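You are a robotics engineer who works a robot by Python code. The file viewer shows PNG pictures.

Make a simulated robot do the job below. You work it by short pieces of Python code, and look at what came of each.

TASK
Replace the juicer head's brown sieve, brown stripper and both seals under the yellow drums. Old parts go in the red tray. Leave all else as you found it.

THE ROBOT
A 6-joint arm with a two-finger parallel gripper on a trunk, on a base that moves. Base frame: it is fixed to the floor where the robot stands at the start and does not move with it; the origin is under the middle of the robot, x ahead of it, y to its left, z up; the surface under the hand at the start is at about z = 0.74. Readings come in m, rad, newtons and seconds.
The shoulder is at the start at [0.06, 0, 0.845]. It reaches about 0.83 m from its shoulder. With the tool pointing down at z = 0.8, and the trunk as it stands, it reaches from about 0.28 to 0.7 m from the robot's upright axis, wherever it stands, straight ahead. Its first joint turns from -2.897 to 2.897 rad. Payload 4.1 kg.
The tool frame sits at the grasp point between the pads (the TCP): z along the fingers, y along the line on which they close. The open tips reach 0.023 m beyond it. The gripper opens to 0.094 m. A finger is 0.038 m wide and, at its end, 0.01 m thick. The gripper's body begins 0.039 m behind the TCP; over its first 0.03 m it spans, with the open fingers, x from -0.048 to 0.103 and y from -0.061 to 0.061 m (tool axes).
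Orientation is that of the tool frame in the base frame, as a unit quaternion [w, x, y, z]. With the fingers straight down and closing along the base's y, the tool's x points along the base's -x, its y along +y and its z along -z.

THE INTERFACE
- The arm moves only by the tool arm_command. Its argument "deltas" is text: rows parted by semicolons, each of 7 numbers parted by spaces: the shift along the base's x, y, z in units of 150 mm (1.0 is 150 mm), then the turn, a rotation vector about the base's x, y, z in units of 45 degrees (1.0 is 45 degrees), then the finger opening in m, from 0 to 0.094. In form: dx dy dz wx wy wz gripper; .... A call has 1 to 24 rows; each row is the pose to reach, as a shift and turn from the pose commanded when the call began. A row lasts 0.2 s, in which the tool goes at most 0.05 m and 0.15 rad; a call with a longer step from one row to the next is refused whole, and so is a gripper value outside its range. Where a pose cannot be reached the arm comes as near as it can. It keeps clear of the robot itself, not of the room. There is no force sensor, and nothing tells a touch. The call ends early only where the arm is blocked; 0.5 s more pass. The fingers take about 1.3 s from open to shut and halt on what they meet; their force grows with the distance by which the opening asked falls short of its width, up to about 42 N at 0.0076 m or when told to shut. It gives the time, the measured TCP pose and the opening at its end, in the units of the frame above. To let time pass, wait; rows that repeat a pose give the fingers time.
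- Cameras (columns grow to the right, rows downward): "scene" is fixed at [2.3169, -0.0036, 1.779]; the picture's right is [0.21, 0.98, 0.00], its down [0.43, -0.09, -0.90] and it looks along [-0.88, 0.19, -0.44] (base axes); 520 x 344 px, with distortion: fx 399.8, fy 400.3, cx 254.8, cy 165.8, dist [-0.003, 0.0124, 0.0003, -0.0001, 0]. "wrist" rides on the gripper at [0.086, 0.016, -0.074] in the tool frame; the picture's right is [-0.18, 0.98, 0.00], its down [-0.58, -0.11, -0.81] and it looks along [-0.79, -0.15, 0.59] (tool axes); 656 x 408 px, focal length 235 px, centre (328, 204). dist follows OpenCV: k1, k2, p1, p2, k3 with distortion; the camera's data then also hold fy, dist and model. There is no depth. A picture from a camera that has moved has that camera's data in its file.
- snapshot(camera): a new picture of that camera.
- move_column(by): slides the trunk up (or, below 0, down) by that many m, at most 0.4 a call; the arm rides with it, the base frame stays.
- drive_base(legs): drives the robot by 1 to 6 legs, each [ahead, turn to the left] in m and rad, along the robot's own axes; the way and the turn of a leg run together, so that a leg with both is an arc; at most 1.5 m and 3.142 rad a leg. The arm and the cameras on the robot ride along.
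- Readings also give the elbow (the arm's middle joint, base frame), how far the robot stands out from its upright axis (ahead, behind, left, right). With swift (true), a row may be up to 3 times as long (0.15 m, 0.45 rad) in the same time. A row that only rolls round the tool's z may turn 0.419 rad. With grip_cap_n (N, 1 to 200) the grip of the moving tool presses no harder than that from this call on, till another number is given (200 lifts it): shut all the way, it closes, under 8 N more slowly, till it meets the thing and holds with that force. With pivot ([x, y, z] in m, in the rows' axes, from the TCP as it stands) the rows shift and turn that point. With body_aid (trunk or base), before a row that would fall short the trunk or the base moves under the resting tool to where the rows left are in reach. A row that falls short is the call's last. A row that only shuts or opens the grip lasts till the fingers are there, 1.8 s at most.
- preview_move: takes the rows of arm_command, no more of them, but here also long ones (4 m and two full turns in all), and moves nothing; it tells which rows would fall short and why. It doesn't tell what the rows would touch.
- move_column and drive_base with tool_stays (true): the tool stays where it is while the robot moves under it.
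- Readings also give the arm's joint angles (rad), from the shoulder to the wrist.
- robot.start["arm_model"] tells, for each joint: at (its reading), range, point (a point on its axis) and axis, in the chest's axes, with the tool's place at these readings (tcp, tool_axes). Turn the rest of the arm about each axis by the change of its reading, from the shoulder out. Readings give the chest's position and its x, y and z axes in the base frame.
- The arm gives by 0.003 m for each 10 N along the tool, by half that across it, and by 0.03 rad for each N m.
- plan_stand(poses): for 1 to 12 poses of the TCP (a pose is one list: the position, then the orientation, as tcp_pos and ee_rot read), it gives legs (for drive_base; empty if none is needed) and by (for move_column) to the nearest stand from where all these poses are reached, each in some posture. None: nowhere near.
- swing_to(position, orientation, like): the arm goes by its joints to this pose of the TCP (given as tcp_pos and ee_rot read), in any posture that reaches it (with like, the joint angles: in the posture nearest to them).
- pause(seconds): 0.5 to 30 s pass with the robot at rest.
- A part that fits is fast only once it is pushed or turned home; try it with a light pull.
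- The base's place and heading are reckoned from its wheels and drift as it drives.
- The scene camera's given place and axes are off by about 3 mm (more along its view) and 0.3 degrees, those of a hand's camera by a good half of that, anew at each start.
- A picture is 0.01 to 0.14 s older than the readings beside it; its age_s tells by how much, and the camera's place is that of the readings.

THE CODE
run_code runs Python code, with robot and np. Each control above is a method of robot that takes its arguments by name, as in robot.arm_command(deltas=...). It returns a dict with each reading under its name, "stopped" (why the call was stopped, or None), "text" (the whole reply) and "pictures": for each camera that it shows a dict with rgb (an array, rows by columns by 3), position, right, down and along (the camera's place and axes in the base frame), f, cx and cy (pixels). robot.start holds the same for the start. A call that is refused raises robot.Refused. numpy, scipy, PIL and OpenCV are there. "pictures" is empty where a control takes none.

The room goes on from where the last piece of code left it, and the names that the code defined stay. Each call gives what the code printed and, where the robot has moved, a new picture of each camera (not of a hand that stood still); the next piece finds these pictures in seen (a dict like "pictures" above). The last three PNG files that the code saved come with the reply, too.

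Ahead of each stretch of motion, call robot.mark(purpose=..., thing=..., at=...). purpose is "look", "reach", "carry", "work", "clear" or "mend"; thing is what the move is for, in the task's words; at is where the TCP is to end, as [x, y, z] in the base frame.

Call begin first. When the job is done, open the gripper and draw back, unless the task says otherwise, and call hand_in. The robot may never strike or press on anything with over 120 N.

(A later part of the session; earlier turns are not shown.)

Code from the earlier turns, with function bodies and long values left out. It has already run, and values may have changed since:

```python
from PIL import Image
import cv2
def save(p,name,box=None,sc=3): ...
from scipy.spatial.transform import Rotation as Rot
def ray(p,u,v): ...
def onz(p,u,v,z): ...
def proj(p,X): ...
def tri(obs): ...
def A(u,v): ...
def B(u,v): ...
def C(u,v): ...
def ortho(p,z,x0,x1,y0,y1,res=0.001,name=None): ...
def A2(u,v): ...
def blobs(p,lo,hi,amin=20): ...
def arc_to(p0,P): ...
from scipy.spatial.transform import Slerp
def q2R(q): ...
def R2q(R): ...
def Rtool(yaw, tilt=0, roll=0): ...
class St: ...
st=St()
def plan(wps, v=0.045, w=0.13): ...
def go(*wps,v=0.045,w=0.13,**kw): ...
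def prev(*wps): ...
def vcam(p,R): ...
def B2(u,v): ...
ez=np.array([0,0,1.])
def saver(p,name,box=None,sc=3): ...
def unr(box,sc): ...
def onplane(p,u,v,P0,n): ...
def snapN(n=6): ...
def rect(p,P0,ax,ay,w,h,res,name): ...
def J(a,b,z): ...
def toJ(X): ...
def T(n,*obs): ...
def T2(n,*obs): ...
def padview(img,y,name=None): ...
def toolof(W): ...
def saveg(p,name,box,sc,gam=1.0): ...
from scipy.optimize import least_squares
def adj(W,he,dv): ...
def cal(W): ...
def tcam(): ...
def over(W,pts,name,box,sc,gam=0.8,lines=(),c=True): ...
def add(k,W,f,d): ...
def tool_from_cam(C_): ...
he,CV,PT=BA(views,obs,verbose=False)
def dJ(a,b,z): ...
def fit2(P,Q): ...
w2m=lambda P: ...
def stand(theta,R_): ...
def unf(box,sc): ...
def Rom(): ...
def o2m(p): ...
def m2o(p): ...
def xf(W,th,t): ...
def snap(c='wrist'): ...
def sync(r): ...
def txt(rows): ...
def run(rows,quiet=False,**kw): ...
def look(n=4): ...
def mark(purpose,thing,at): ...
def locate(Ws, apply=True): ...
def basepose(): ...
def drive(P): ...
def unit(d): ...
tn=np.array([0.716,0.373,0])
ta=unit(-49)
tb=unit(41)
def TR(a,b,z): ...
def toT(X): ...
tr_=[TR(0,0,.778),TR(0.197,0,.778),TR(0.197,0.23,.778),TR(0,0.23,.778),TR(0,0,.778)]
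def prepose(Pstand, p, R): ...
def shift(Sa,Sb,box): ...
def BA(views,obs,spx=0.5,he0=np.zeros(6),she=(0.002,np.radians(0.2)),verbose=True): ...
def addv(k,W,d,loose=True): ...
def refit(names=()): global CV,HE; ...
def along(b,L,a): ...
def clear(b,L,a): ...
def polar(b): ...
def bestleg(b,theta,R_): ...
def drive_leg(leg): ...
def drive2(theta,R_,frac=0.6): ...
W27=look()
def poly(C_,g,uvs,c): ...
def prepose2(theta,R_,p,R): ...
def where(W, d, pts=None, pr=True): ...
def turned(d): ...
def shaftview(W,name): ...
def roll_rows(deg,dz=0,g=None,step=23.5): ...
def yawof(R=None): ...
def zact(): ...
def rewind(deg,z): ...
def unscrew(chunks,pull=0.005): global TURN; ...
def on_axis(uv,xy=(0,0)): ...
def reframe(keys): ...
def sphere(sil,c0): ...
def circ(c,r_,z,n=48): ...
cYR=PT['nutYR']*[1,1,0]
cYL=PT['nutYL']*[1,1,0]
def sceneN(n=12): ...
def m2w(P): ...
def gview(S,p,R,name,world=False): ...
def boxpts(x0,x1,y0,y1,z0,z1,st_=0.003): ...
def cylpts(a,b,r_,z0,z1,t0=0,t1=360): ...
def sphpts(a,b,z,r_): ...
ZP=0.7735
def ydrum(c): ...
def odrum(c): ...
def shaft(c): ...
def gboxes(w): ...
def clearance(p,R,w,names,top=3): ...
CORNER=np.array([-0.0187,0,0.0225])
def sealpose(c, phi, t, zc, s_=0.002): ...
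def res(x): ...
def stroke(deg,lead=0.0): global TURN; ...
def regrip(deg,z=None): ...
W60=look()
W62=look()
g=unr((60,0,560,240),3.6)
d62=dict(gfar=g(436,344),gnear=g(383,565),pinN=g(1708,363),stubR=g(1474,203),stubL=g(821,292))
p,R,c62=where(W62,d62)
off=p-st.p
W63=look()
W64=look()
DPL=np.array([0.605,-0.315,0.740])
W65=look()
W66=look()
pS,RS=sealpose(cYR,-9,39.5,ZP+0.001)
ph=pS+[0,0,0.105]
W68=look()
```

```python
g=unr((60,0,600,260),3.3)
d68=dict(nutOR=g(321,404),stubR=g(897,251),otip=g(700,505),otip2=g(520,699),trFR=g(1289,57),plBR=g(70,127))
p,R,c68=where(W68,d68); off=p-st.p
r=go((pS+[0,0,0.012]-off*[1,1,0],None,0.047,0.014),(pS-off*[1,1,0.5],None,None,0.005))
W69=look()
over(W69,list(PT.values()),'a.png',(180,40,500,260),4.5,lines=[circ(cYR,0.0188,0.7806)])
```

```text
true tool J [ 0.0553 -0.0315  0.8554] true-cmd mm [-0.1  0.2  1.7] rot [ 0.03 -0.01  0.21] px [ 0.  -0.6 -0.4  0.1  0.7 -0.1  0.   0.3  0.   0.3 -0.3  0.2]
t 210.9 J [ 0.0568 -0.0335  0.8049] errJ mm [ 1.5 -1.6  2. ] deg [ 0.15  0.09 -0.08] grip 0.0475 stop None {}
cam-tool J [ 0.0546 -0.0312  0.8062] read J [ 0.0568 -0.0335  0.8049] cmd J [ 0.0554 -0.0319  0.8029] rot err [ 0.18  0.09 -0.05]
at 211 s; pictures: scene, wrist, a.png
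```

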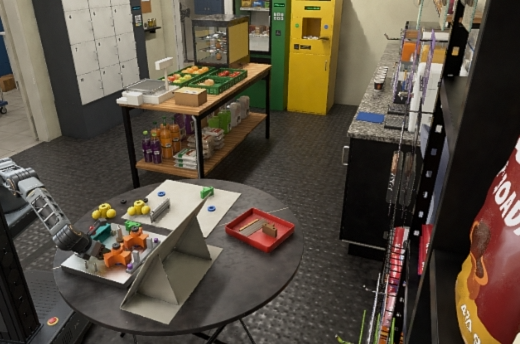

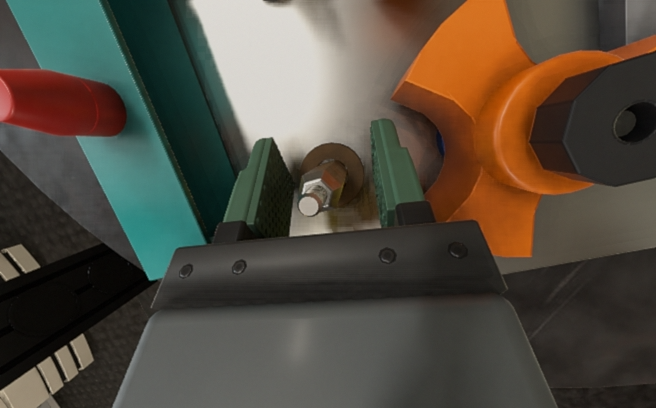

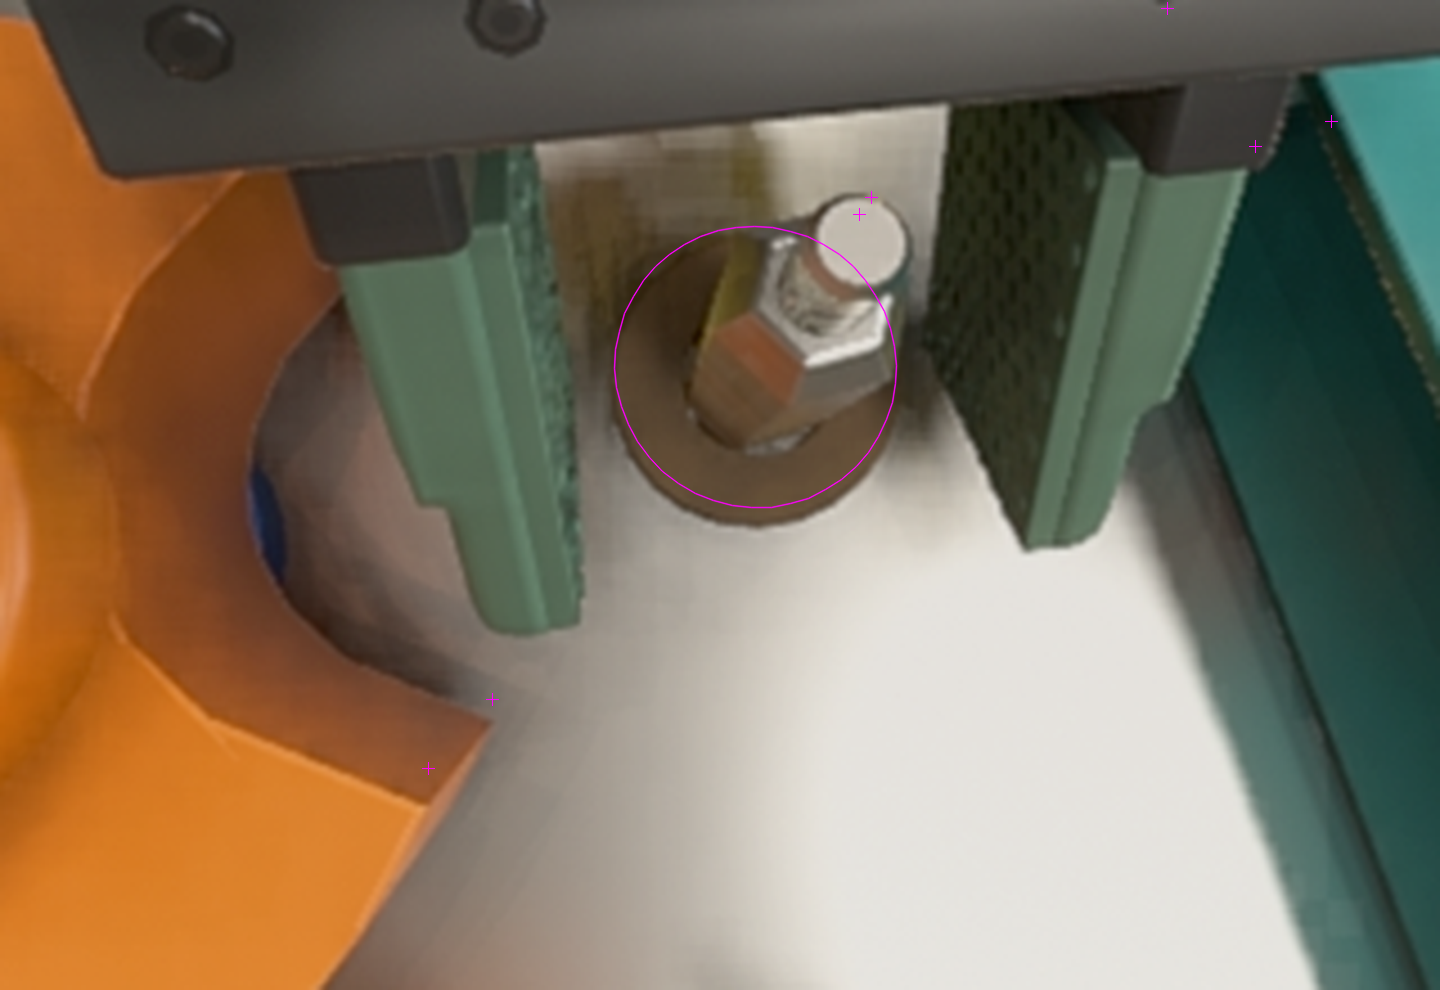

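```python
g=unr((180,40,500,260),4.5)
p,R,c69=where(W69,dict(stubR=g(861,241),otip=g(425,806),obot=g(493,720)))
print('corner',toJ(p+R.apply(CORNER)))
r=go((dJ(-0.0012,0,-0.0015),None,None),(None,None,0.0))
W70=look(); G_seal=dict(cmd=st.p.copy(),R=st.R)
mark('work','old right seal',dJ(0,0,0.09))
r=go((dJ(0,0,0.016),None,None,0.006))
W71=look()
over(W70,[],'a.png',(220,90,440,250),5);over(W71,[],'b.png',(220,90,440,250),5)
```

```text
true tool J [ 0.0567 -0.032   0.8052] true-cmd mm [ 1.4 -0.1  2.3] rot [ 0.21  0.08 -0.39] px [-0.1 -0.1 -0.1  0.5  0.3 -0.5]
corner [ 0.0568 -0.0319  0.776 ]
t 212.0 J [ 0.0558 -0.0335  0.8026] errJ mm [ 1.6 -1.6  1.2] deg [ 0.15  0.09 -0.08] grip 0.0364 stop None {}
cam-tool J [ 0.0539 -0.0314  0.8044] read J [ 0.0558 -0.0335  0.8026] cmd J [ 0.0542 -0.0319  0.8014] rot err [0.13 0.09 0.02]
t 213.0 J [ 0.0566 -0.0328  0.819 ] errJ mm [ 2.4 -0.9  1.6] deg [ 0.15  0.09 -0.08] grip 0.0364 stop None {}
cam-tool J [ 0.0548 -0.0315  0.8193] read J [ 0.0566 -0.0328  0.819 ] cmd J [ 0.0542 -0.0319  0.8174] rot err [0.15 0.16 0.  ]
at 213 s; pictures: scene, wrist, a.png, b.png
```

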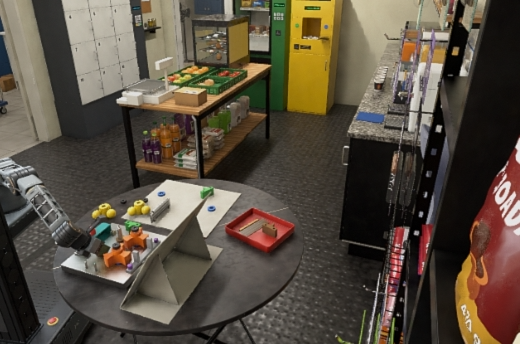

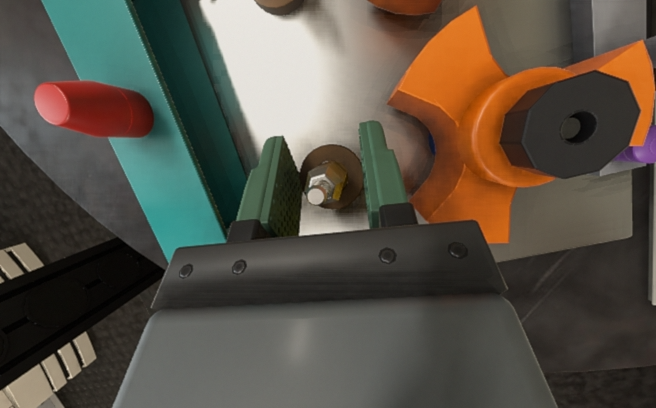

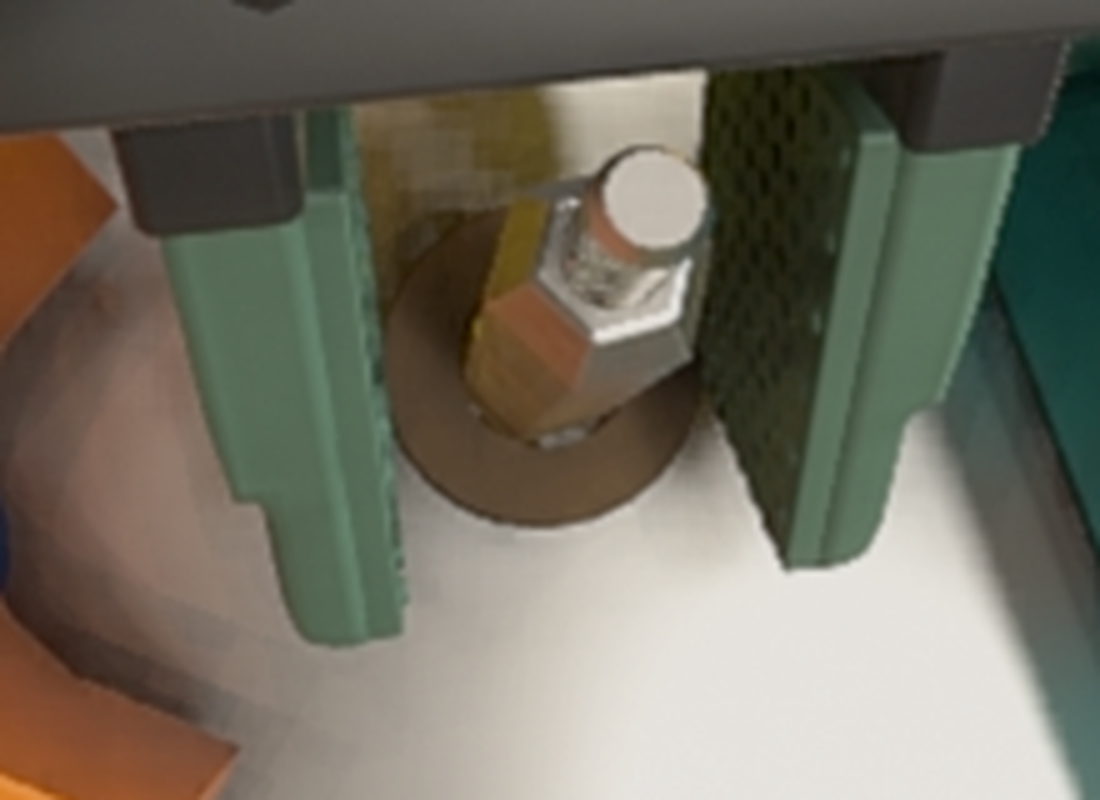

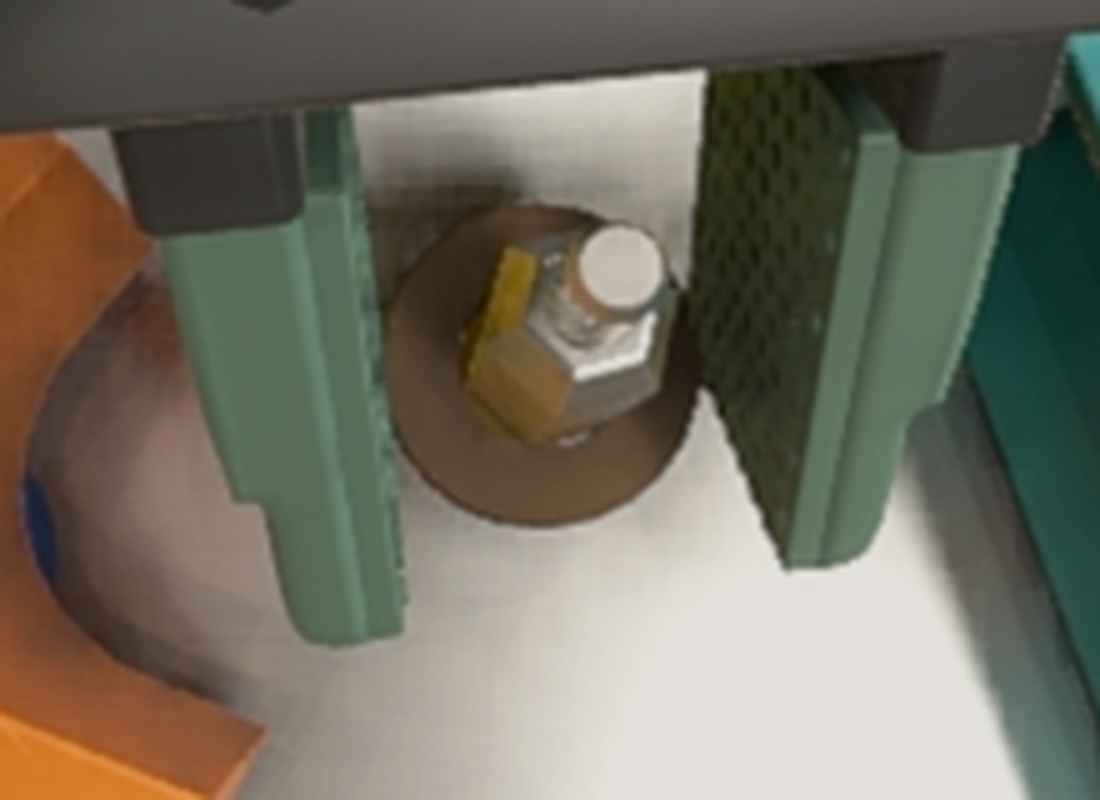

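```python
mark('carry','old right seal',TR(0.11,0.125,0.78))
r=go((dJ(0,0,0.062),None,None,0.016))
W72=look()
r=go((dJ(0,0,0.06),None,None,0.03))
over(W72,[],'b.png',(220,90,440,250),5)
def ortho2(C_,z,P0,ax,ay,xr,yr,res,name):
    xs=np.arange(xr[0],xr[1],res); ys=np.arange(yr[1],yr[0],-res)
    X,Y=np.meshgrid(xs,ys); P=P0*[1,1,0]+X.reshape(-1,1)*ax+Y.reshape(-1,1)*ay+z*ez
    uv=proj(C_,P).astype(np.float32); uv[((P-C_['position'])@C_['along'])<0.01]=-10
    im=np.ascontiguousarray(cv2.remap(C_['rgb'],uv[:,0].reshape(X.shape),uv[:,1].reshape(X.shape),cv2.INTER_CUBIC))
    for x in np.arange(np.ceil(xr[0]/0.05)*0.05,xr[1],0.05): c=int((x-xr[0])/res); cv2.line(im,(c,0),(c,im.shape[0]),(255,255,0),1); cv2.putText(im,'%.2f'%x,(c+2,12),0,0.4,(255,255,0),1)
    for y in np.arange(np.ceil(yr[0]/0.05)*0.05,yr[1],0.05): c=int((yr[1]-y)/res); cv2.line(im,(0,c),(im.shape[1],c),(255,255,0),1); cv2.putText(im,'%.2f'%y,(2,c-2),0,0.4,(255,255,0),1)
    if name: Image.fromarray(im).save(name)
    return im
ortho2(cal(W27),0.746,tn,ta,tb,(-0.05,0.26),(-0.06,0.27),0.0004,'a.png');
```

```text
t 214.3 J [ 0.0569 -0.031   0.8798] errJ mm [2.8 0.9 0.4] deg [ 0.01  0.03 -0.06] grip 0.0364 stop None {}
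cam-tool J [ 0.0558 -0.0306  0.8812] read J [ 0.0569 -0.031   0.8798] cmd J [ 0.0542 -0.0319  0.8794] rot err [ 0.08  0.02 -0.07]
t 215.1 J [ 0.0516 -0.0301  0.9401] errJ mm [-2.6  1.8  0.7] deg [ 0.01  0.03 -0.06] grip 0.0364 stop None {}
at 215 s; pictures: scene, wrist, b.png, a.png
```

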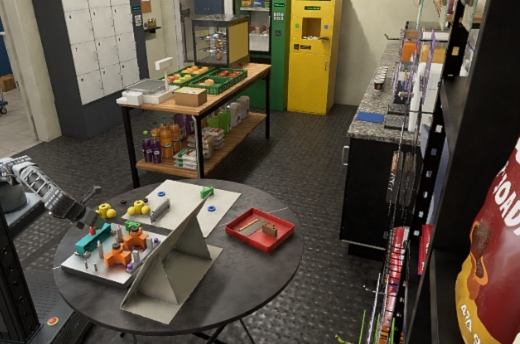

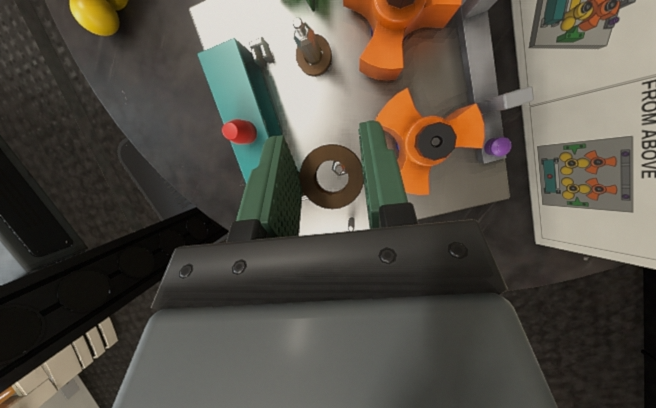

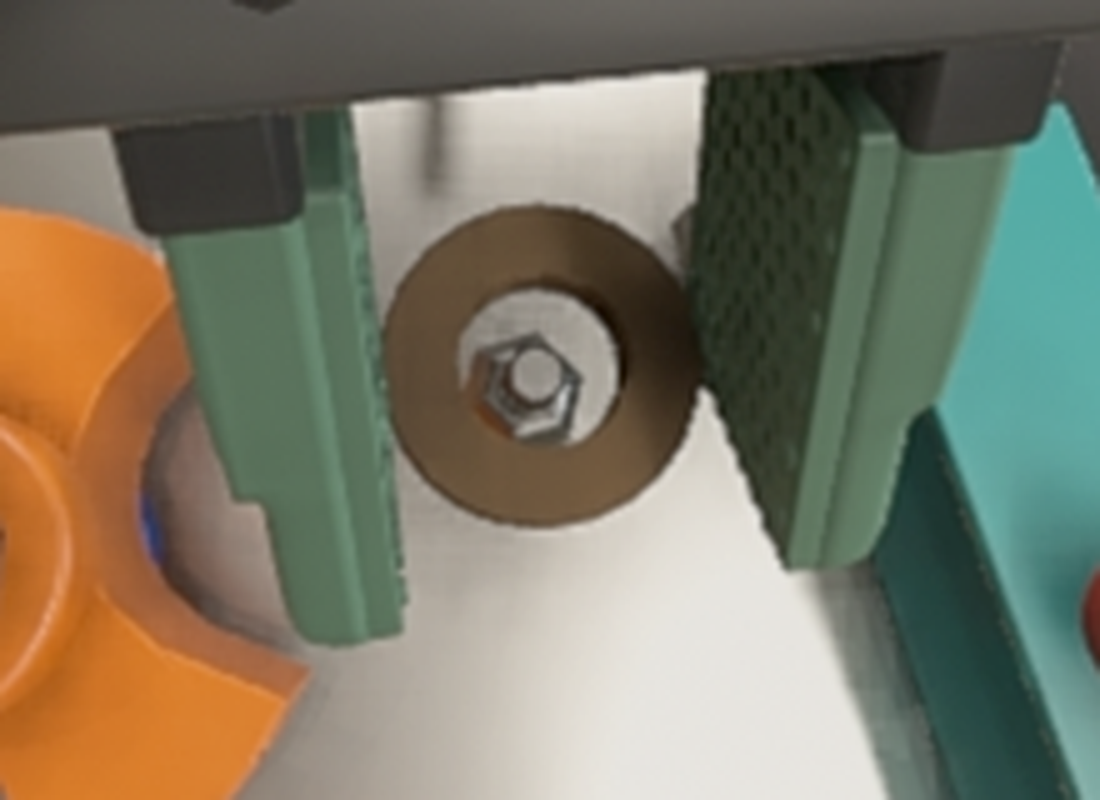

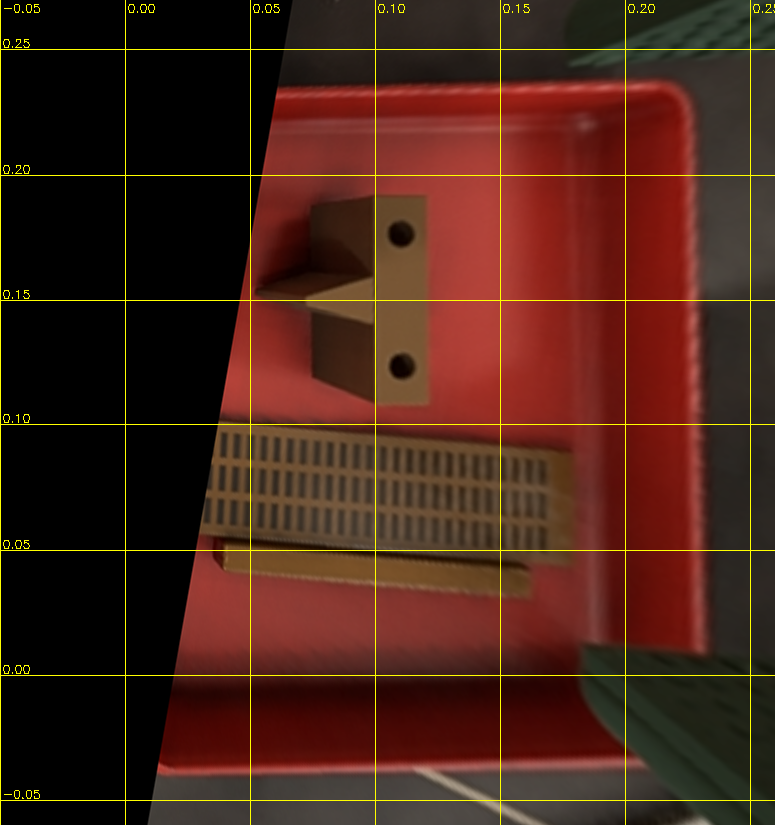

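```python
print(polar(basepose()))
drive2(-23,0.78,0.6)
W73=look()
over(W73,list(PT.values()),'a.png',(0,0,656,260),2.7)
```

```text
(np.float64(73.52251079209776), np.float64(0.8285988299402898), np.float64(-2.64476486727296))
leg [ 0.809 -0.988] clear 0.126
t 219.5 stopped None polar [16.297  0.791 -2.486] grip 0.0364
leg [ 0.537 -0.639] clear 0.084
t 222.7 stopped None polar [-22.133   0.784  -0.037] grip 0.0364
cam-tool J [-0.4009 -0.0281  0.9412] read J [-0.4029 -0.0285  0.9397] cmd J [-0.4019 -0.0283  0.9404] rot err [ 0.05 -0.1  -0.01]
at 223 s; pictures: scene, wrist, a.png
```

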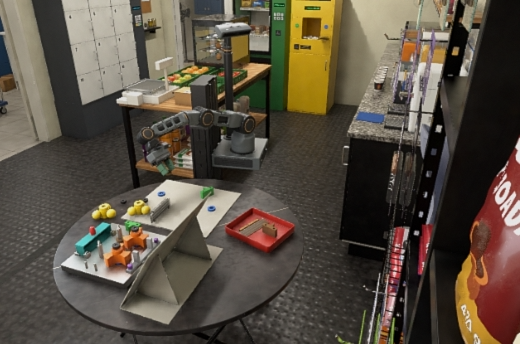

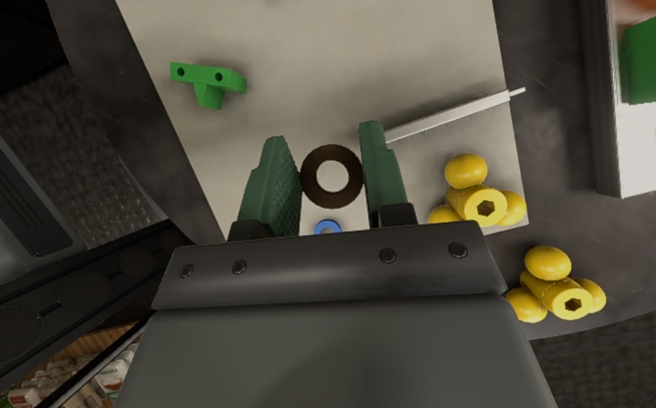

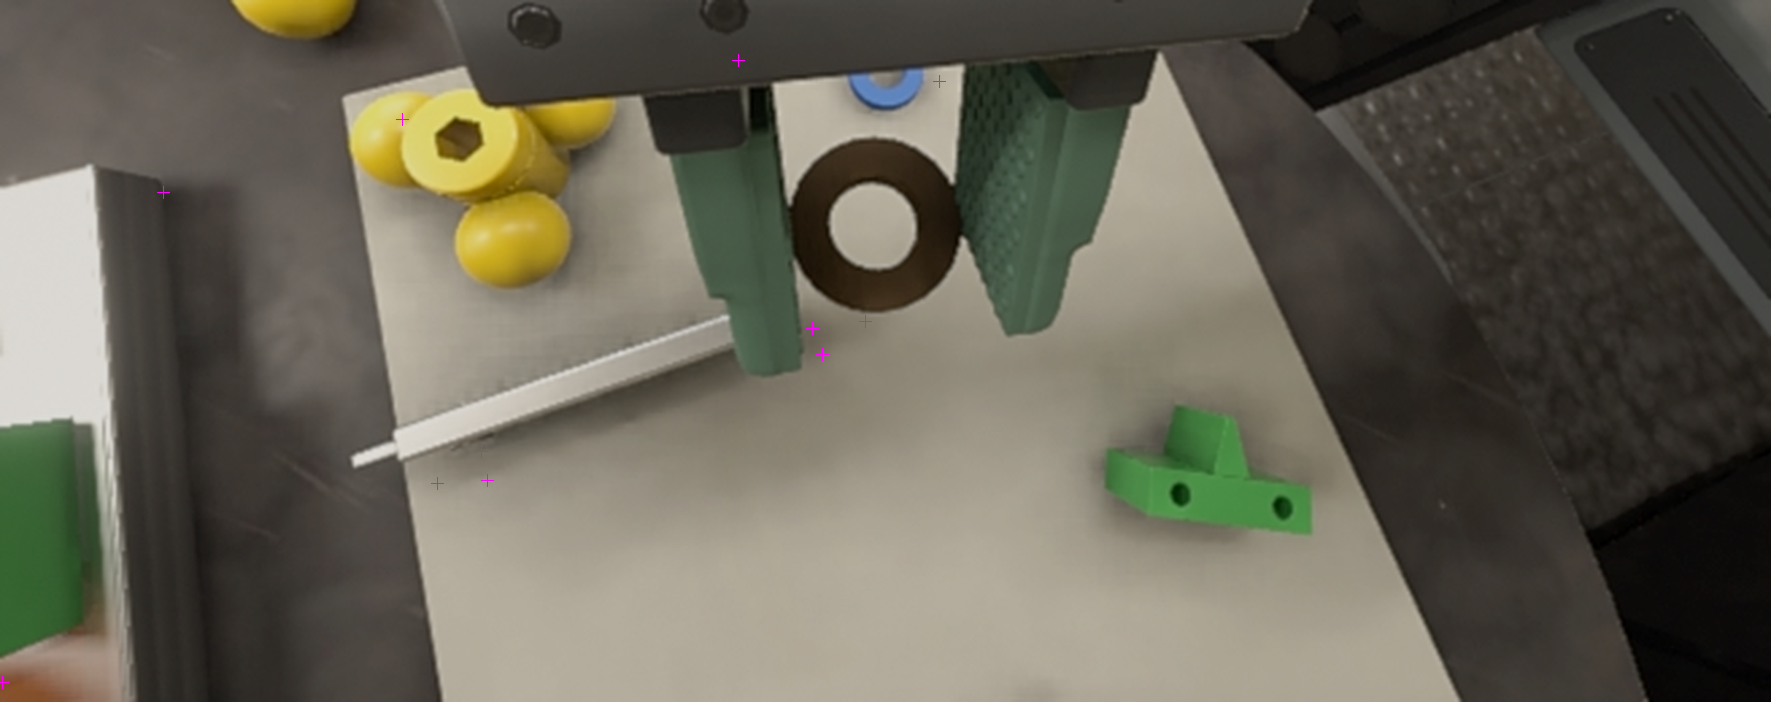

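```python
f=unr((0,0,656,260),2.7)
d73=dict(nsR=f(353,461),nsFR=f(394,431),nsBR=f(403,459),matD=f(343,97),plFL=f(92,165),seal1=f(886,71))
locate([(W73,d73)]); print(polar(basepose()))
print('green',[onz(cal(W73),*f(*uv),0.786) for uv in [(1180,494),(1283,508),(1223,417)]],'drumR',onz(cal(W73),*f(459,138),0.801),'drumL',onz(cal(W73),572,305,0.7945))
ZF=0.745
Rt_=Rtool(221,-22); ct=TR(0.045,0.019,ZF+0.006); pt=ct-Rt_.apply(CORNER)
prev((pt+[0,0,0.07],Rt_),(pt,Rt_))
```

```text
turn deg 0.88 shift at tool mm [-13.8  24.8  -0.1] res [ 0.4 -0.1 -0.3  0.6  1.5  0.1 -0.3 -0.7 -0.5 -0.7 -0.7  0.6 -0.1]
(np.float64(-22.773960377894593), np.float64(0.809195809789045), np.float64(1.4818493886558615))
green [array([0.5357, 0.1492, 0.786 ]), array([0.512 , 0.1872, 0.786 ]), array([0.4989, 0.1482, 0.786 ])] drumR [ 0.618  -0.1589  0.801 ] drumL [ 0.6056 -0.3178  0.7945]
every row is in reach
at 223 s; pictures: scene, wrist
```

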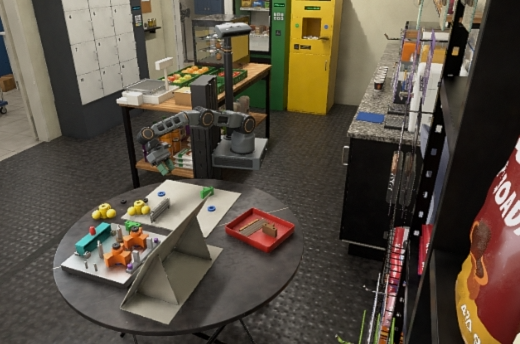

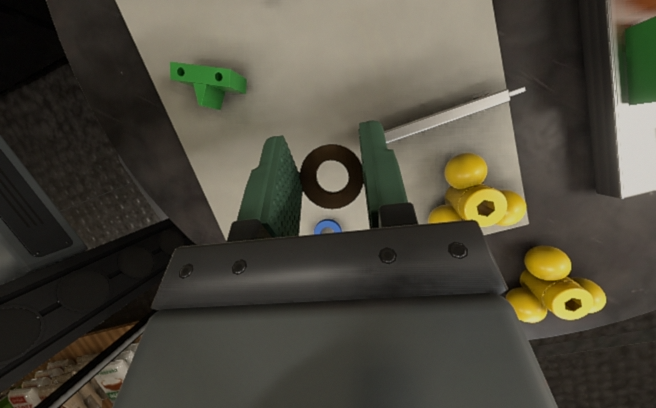

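```python
r=go((pt+[0,0,0.06],Rt_,None),v=0.048)
W74=look(); print(st.r['joint angles'])
over(W74,[PT['seal2']],'a.png',(0,0,656,300),2.7,lines=[tr_,circ(TR(0.045,0.021,0),0.0188,ZF)])
```

```text
t 225.1 J [-0.4305  0.4176  0.8372] errJ mm [ 0.5  2.2 -1.7] deg [-0.03 -0.24 -0.28] grip 0.0364 stop None {}
cam-tool J [-0.4295  0.4177  0.8373] read J [-0.4305  0.4176  0.8372] cmd J [-0.431   0.4154  0.8389] rot err [ 0.15 -0.21 -0.18]
[1.361, 1.056, 0.0, 0.909, 0.361, 0.951, 2.091]
at 225 s; pictures: scene, wrist, a.png
```

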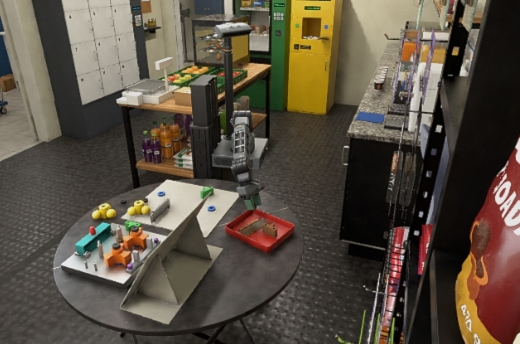

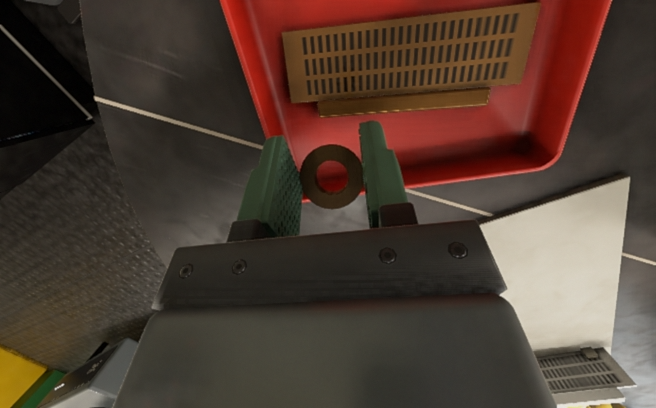

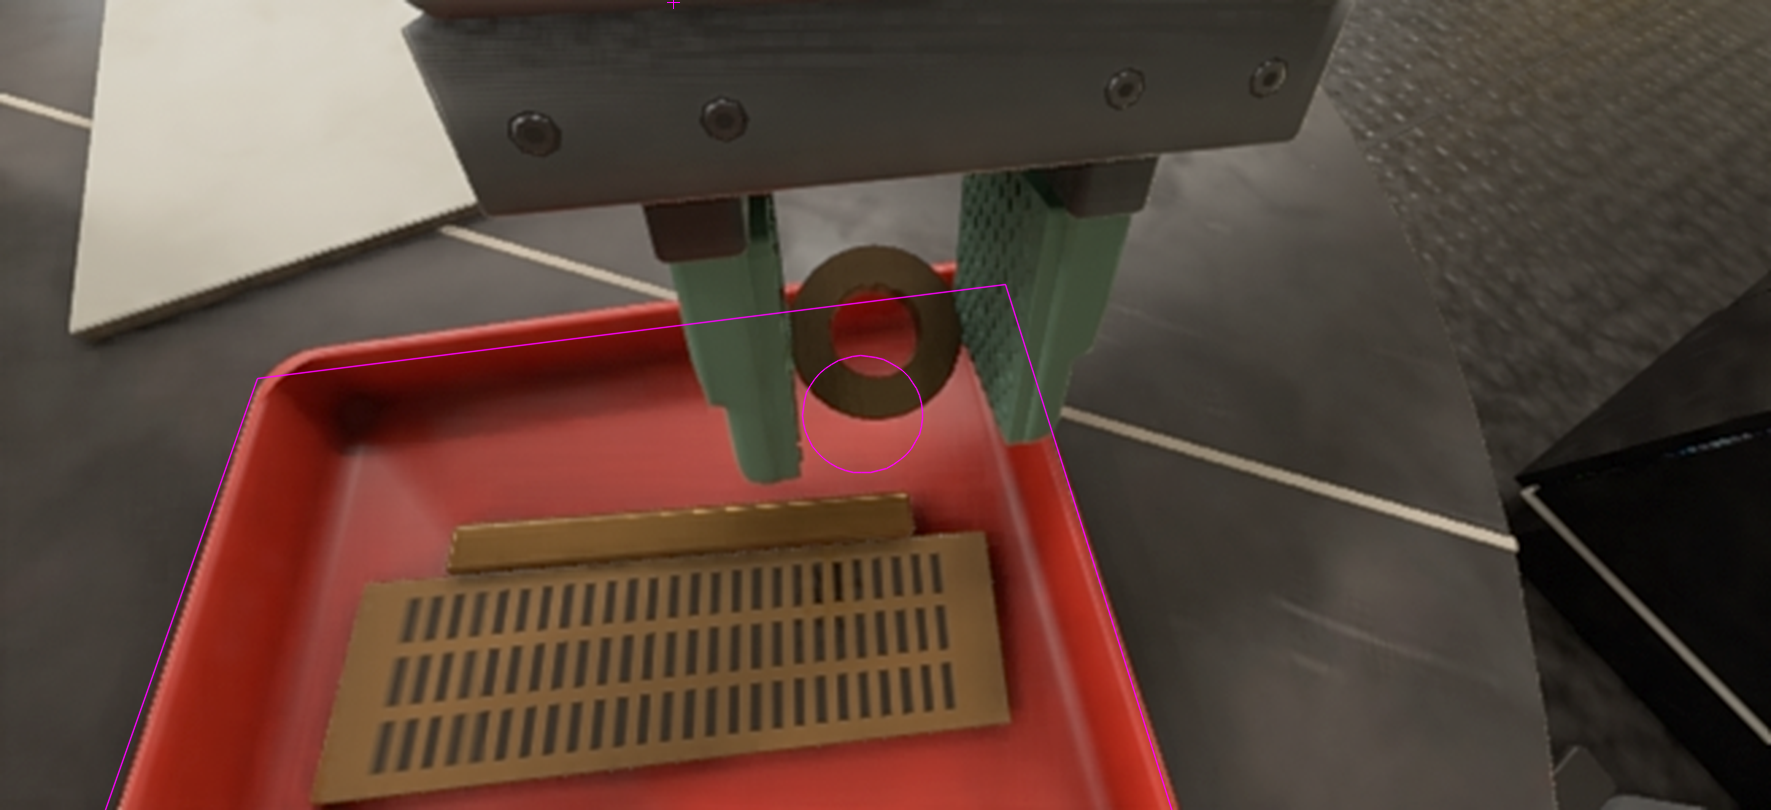

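```python
pt=pt+0.002*ta-0.001*tb
r=go((pt+[0,0,0.012],None,None,0.025),(pt,None,None,0.007))
mark('clear','old right seal',pt+[0,0,0.07])
r=go((None,None,0.047))
W75=look()
r=go((pt+[0,0,0.075],None,None,0.03))
W76=look()
over(W76,[PT['seal2']],'a.png',(0,0,656,300),2.7,lines=[tr_,circ(TR(0.047,0.021,0),0.0188,ZF)])
ZM=0.7465
def sealpose2(c,back_deg,t,zc,s_=0.002):
    R=Rtool(back_deg,-t); return np.r_[c[:2],zc]+s_*unit(back_deg)-R.apply(CORNER),R
p2,R2=sealpose2(PT['seal2'],226,39.5,ZM+0.0015)
prev((p2+[0,0,0.08],R2),(p2,R2))
```

```text
t 226.2 J [-0.4291  0.4127  0.778 ] errJ mm [ 0.3 -1.1 -0.9] deg [ 0.21 -0.3  -0.1 ] grip 0.0364 stop None {}
t 226.9 J [-0.4289  0.4127  0.7778] errJ mm [ 0.5 -1.2 -1.1] deg [ 0.21 -0.3  -0.1 ] grip 0.0475 stop None {}
cam-tool J [-0.429   0.4132  0.7797] read J [-0.4289  0.4127  0.7778] cmd J [-0.4294  0.4138  0.7789] rot err [ 0.17 -0.27 -0.16]
t 228.0 J [-0.4302  0.413   0.8543] errJ mm [-0.8 -0.8  0.4] deg [ 0.08 -0.2  -0.26] grip 0.0475 stop None {}
cam-tool J [-0.4297  0.4127  0.8538] read J [-0.4302  0.413   0.8543] cmd J [-0.4294  0.4138  0.8539] rot err [ 0.06 -0.23 -0.24]
every row is in reach
at 228 s; pictures: scene, wrist, a.png
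```

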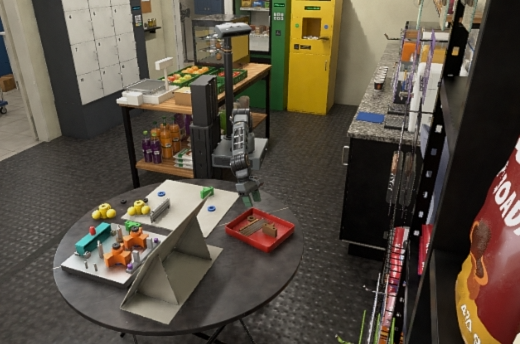

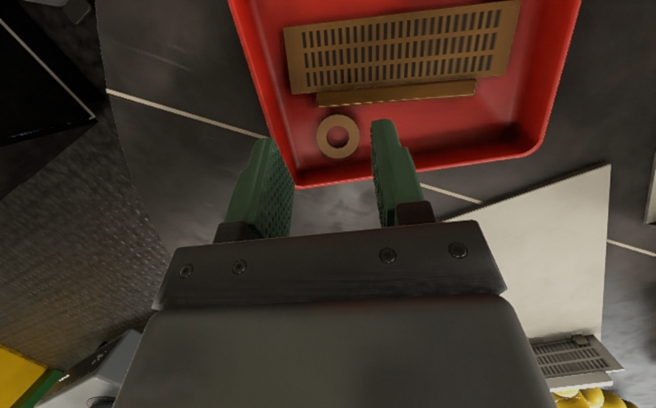

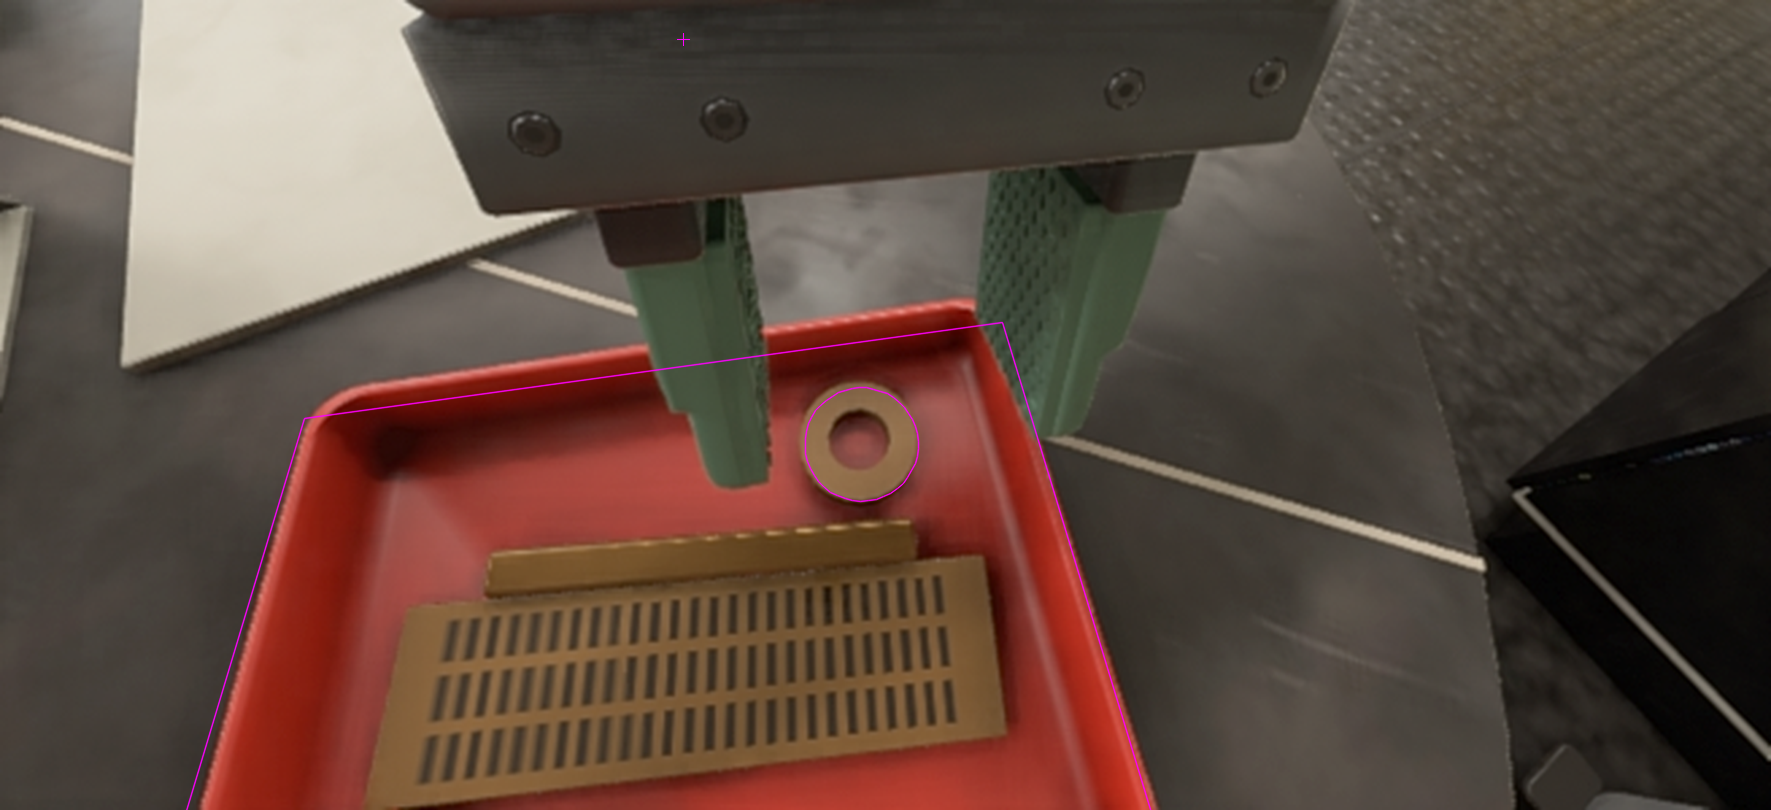

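```python
mark('reach','new blue seal',p2)
r=go((p2+[0,0,0.065],R2,0.05),(p2+[0,0,0.025],None,None,0.025))
W77=look()
def blue_fit(W,z,C_=None,near=None):
    C_=C_ or cal(W); im=W['rgb'].astype(float); sc=4
    b=cv2.resize((im[...,2]-im[...,0])/(im.sum(2)+30),None,fx=sc,fy=sc,interpolation=cv2.INTER_CUBIC)
    cs,h=cv2.findContours((b>0.11).astype(np.uint8),cv2.RETR_CCOMP,cv2.CHAIN_APPROX_NONE); out=[]
    for c,hh in zip(cs,h[0]):
        if cv2.contourArea(c)<100*sc*sc: continue
        uv=(c[::3,0]+0.5)/sc-0.5; P=np.array([onz(C_,u,v,z)[:2] for u,v in uv])
        so=least_squares(lambda x:np.linalg.norm(P-x[:2],axis=1)-x[2],[*P.mean(0),0.015],loss='soft_l1',f_scale=0.0005)
        out.append((so.x,'hole' if hh[3]>=0 else 'outer',round(so.fun.std()*1000,2)))
    return out
print(PT['seal2']); [print(o) for o in blue_fit(W77,ZM+0.0075)]
over(W77,[PT['seal2']],'a.png',(220,90,440,250),5)
```

```text
t 229.7 J [-0.4478  0.2008  0.7995] errJ mm [-2.9 -1.1 -2.8] deg [ 0.08 -0.   -0.18] grip 0.05 stop None {}
cam-tool J [-0.448   0.2004  0.8016] read J [-0.4478  0.2008  0.7995] cmd J [-0.4448  0.2019  0.8023] rot err [ 0.08  0.04 -0.13]
[0.6484 0.1813 0.752 ]
(array([0.6497, 0.1771, 0.0192]), 'outer', np.float64(0.12))
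(array([0.65  , 0.1772, 0.009 ]), 'hole', np.float64(0.19))
at 230 s; pictures: scene, wrist, a.png
```

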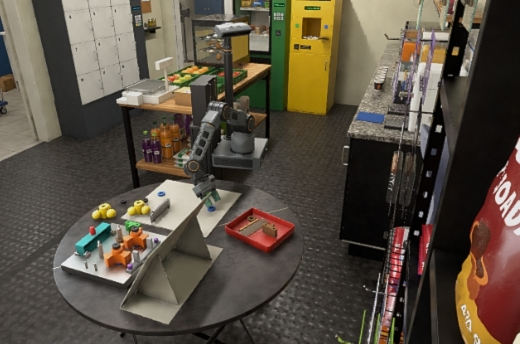

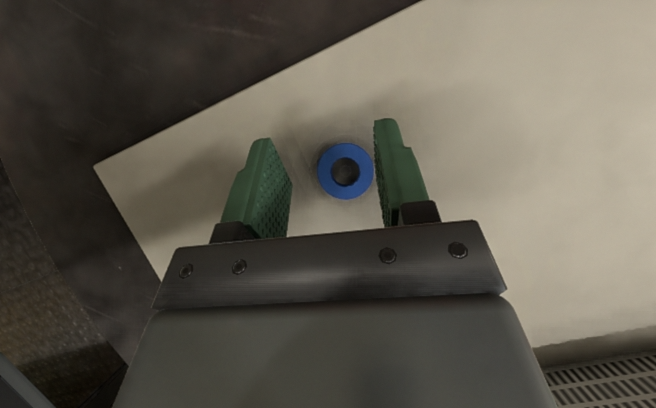

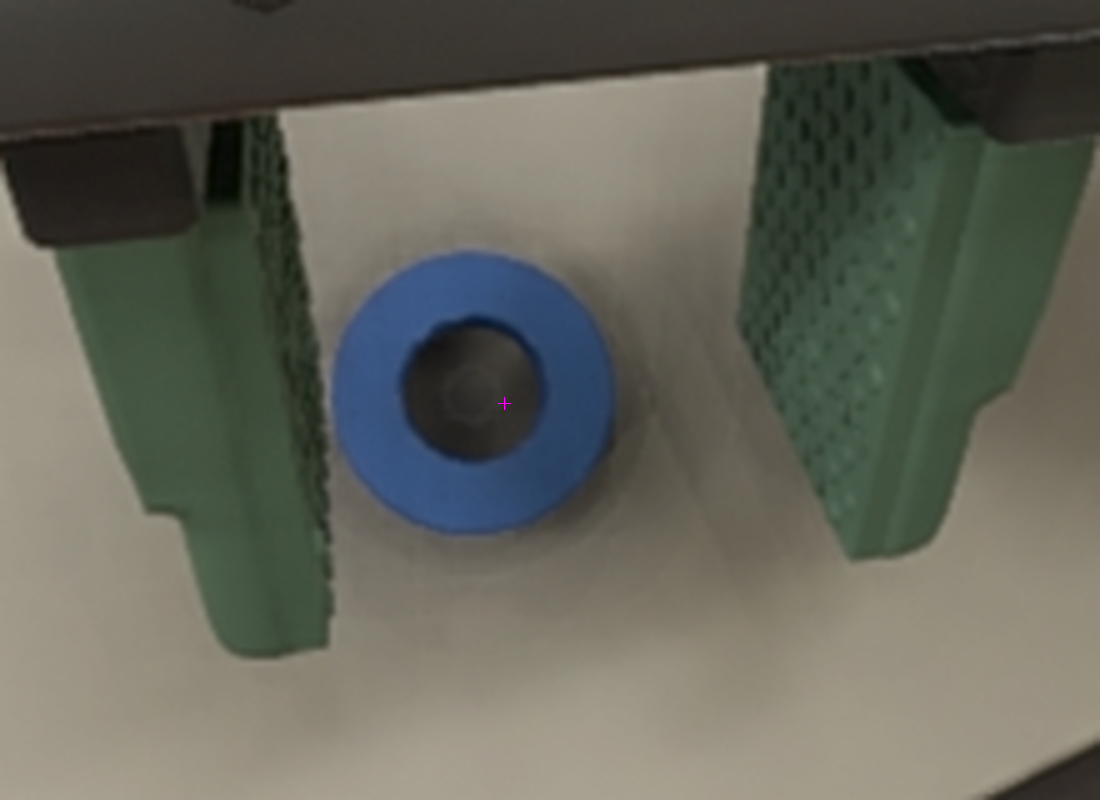

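```python
c=blue_fit(W77,ZM+0.0075)[0][0]
pd_,_=sealpose2(np.r_[c[:2],0],226,39.5,0.7485); pc=toolof(W77)[0]
tg=st.p+(pd_-pc); tg[2]=pd_[2]+0.0005
r=go((tg+[0,0,0.012],None,None,0.014),(tg,None,None,0.006))
W78=look()
def seal_in_tool(W):
    # centre of the seal's top, in the levelled tool frame (back, side, up from the finger corner), from its apparent size
    Rl=Rtool(0,-39.5); t=tcam(); C_={k:(Rl.apply(v) if k in('position','right','down','along') else v) for k,v in t.items()}
    C_['position']=C_['position']-Rl.apply(CORNER); x=[o for o in blue_fit(W,0.005,C_) if o[1]=='outer'][0][0]
    k=0.0191/x[2]; return C_['position']+(np.r_[x[:2],0.005]-C_['position'])*k
print(seal_in_tool(W78))
over(W78,[],'a.png',(220,90,440,250),5)
```

```text
t 230.6 J [-0.4398  0.1995  0.778 ] errJ mm [-1.4 -0.9 -0.3] deg [-0.07  0.09 -0.24] grip 0.05 stop None {}
cam-tool J [-0.4399  0.1994  0.7799] read J [-0.4398  0.1995  0.778 ] cmd J [-0.4384  0.2005  0.7783] rot err [-0.06  0.11 -0.17]
[-0.0027 -0.0022  0.0059]
at 231 s; pictures: scene, wrist, a.png
```

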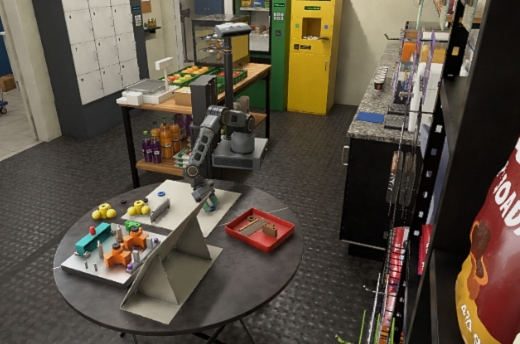

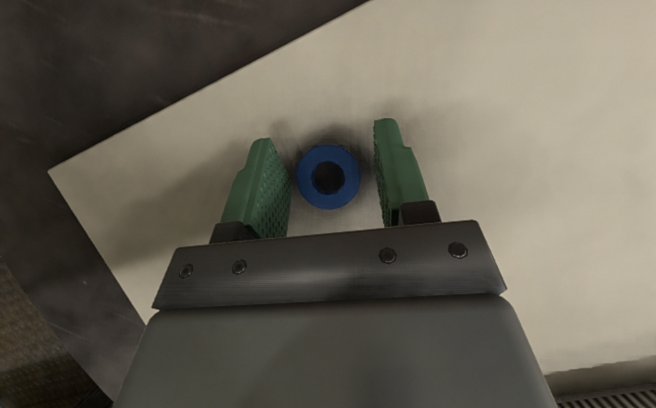

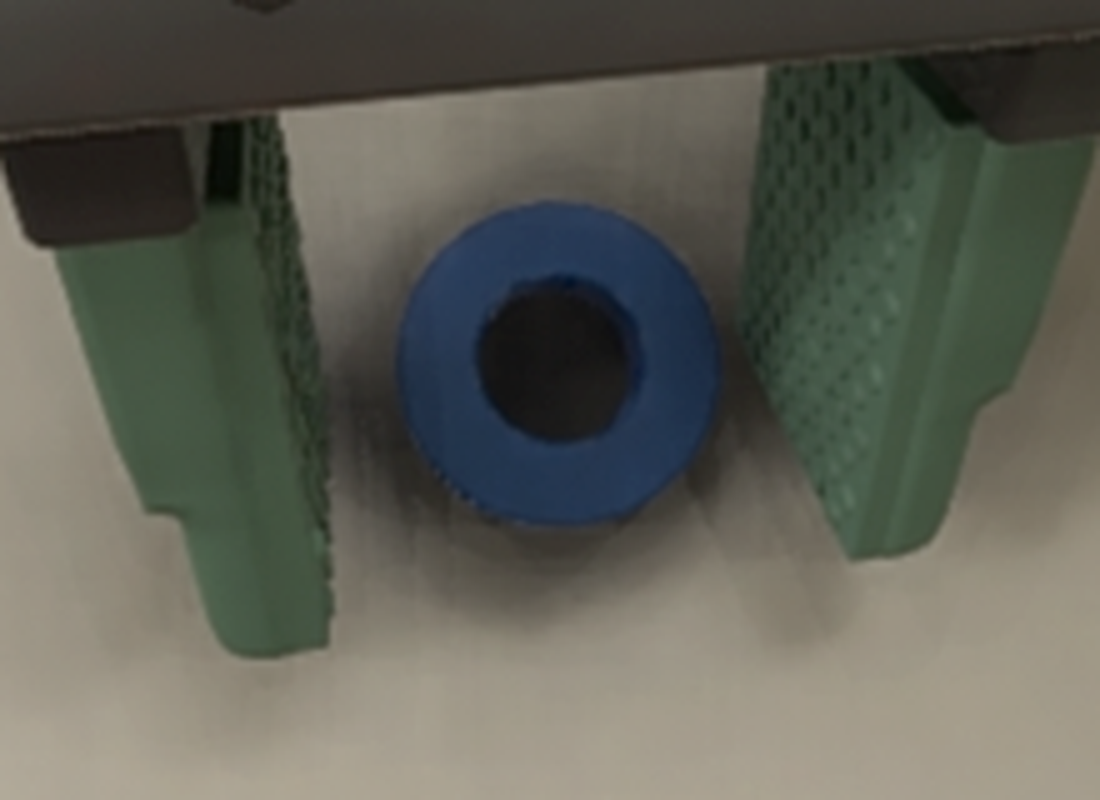

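```python
r=go((None,None,0.0))
mark('carry','new blue seal',pS)
pp,RRp=prepose2(73,0.765,pS+[0,0,0.135],RS); print(pp,yawof(RRp))
r=go((dJ(0,0,0.02),None,None,0.01),(dJ(0,0,0.07),None,None,0.03),(pp,RRp,None))
W79=look(); print(seal_in_tool(W79))
over(W79,list(PT.values()),'a.png',(0,0,656,260),2.7)
```

```text
t 231.3 J [-0.4397  0.1985  0.7778] errJ mm [-1.3 -2.  -0.5] deg [-0.07  0.09 -0.24] grip 0.0369 stop None {}
[ 0.4672 -0.0314  0.9388] -134.93249570476095
t 234.6 J [-0.4907 -0.0705  0.9367] errJ mm [ 3.   0.8 -2.1] deg [ 0.09 -0.38  0.01] grip 0.0369 stop None {}
cam-tool J [-0.4915 -0.0712  0.937 ] read J [-0.4907 -0.0705  0.9367] cmd J [-0.4937 -0.0713  0.9388] rot err [-0.03 -0.29  0.1 ]
[-0.0015 -0.0006  0.001 ]
at 235 s; pictures: scene, wrist, a.png
```

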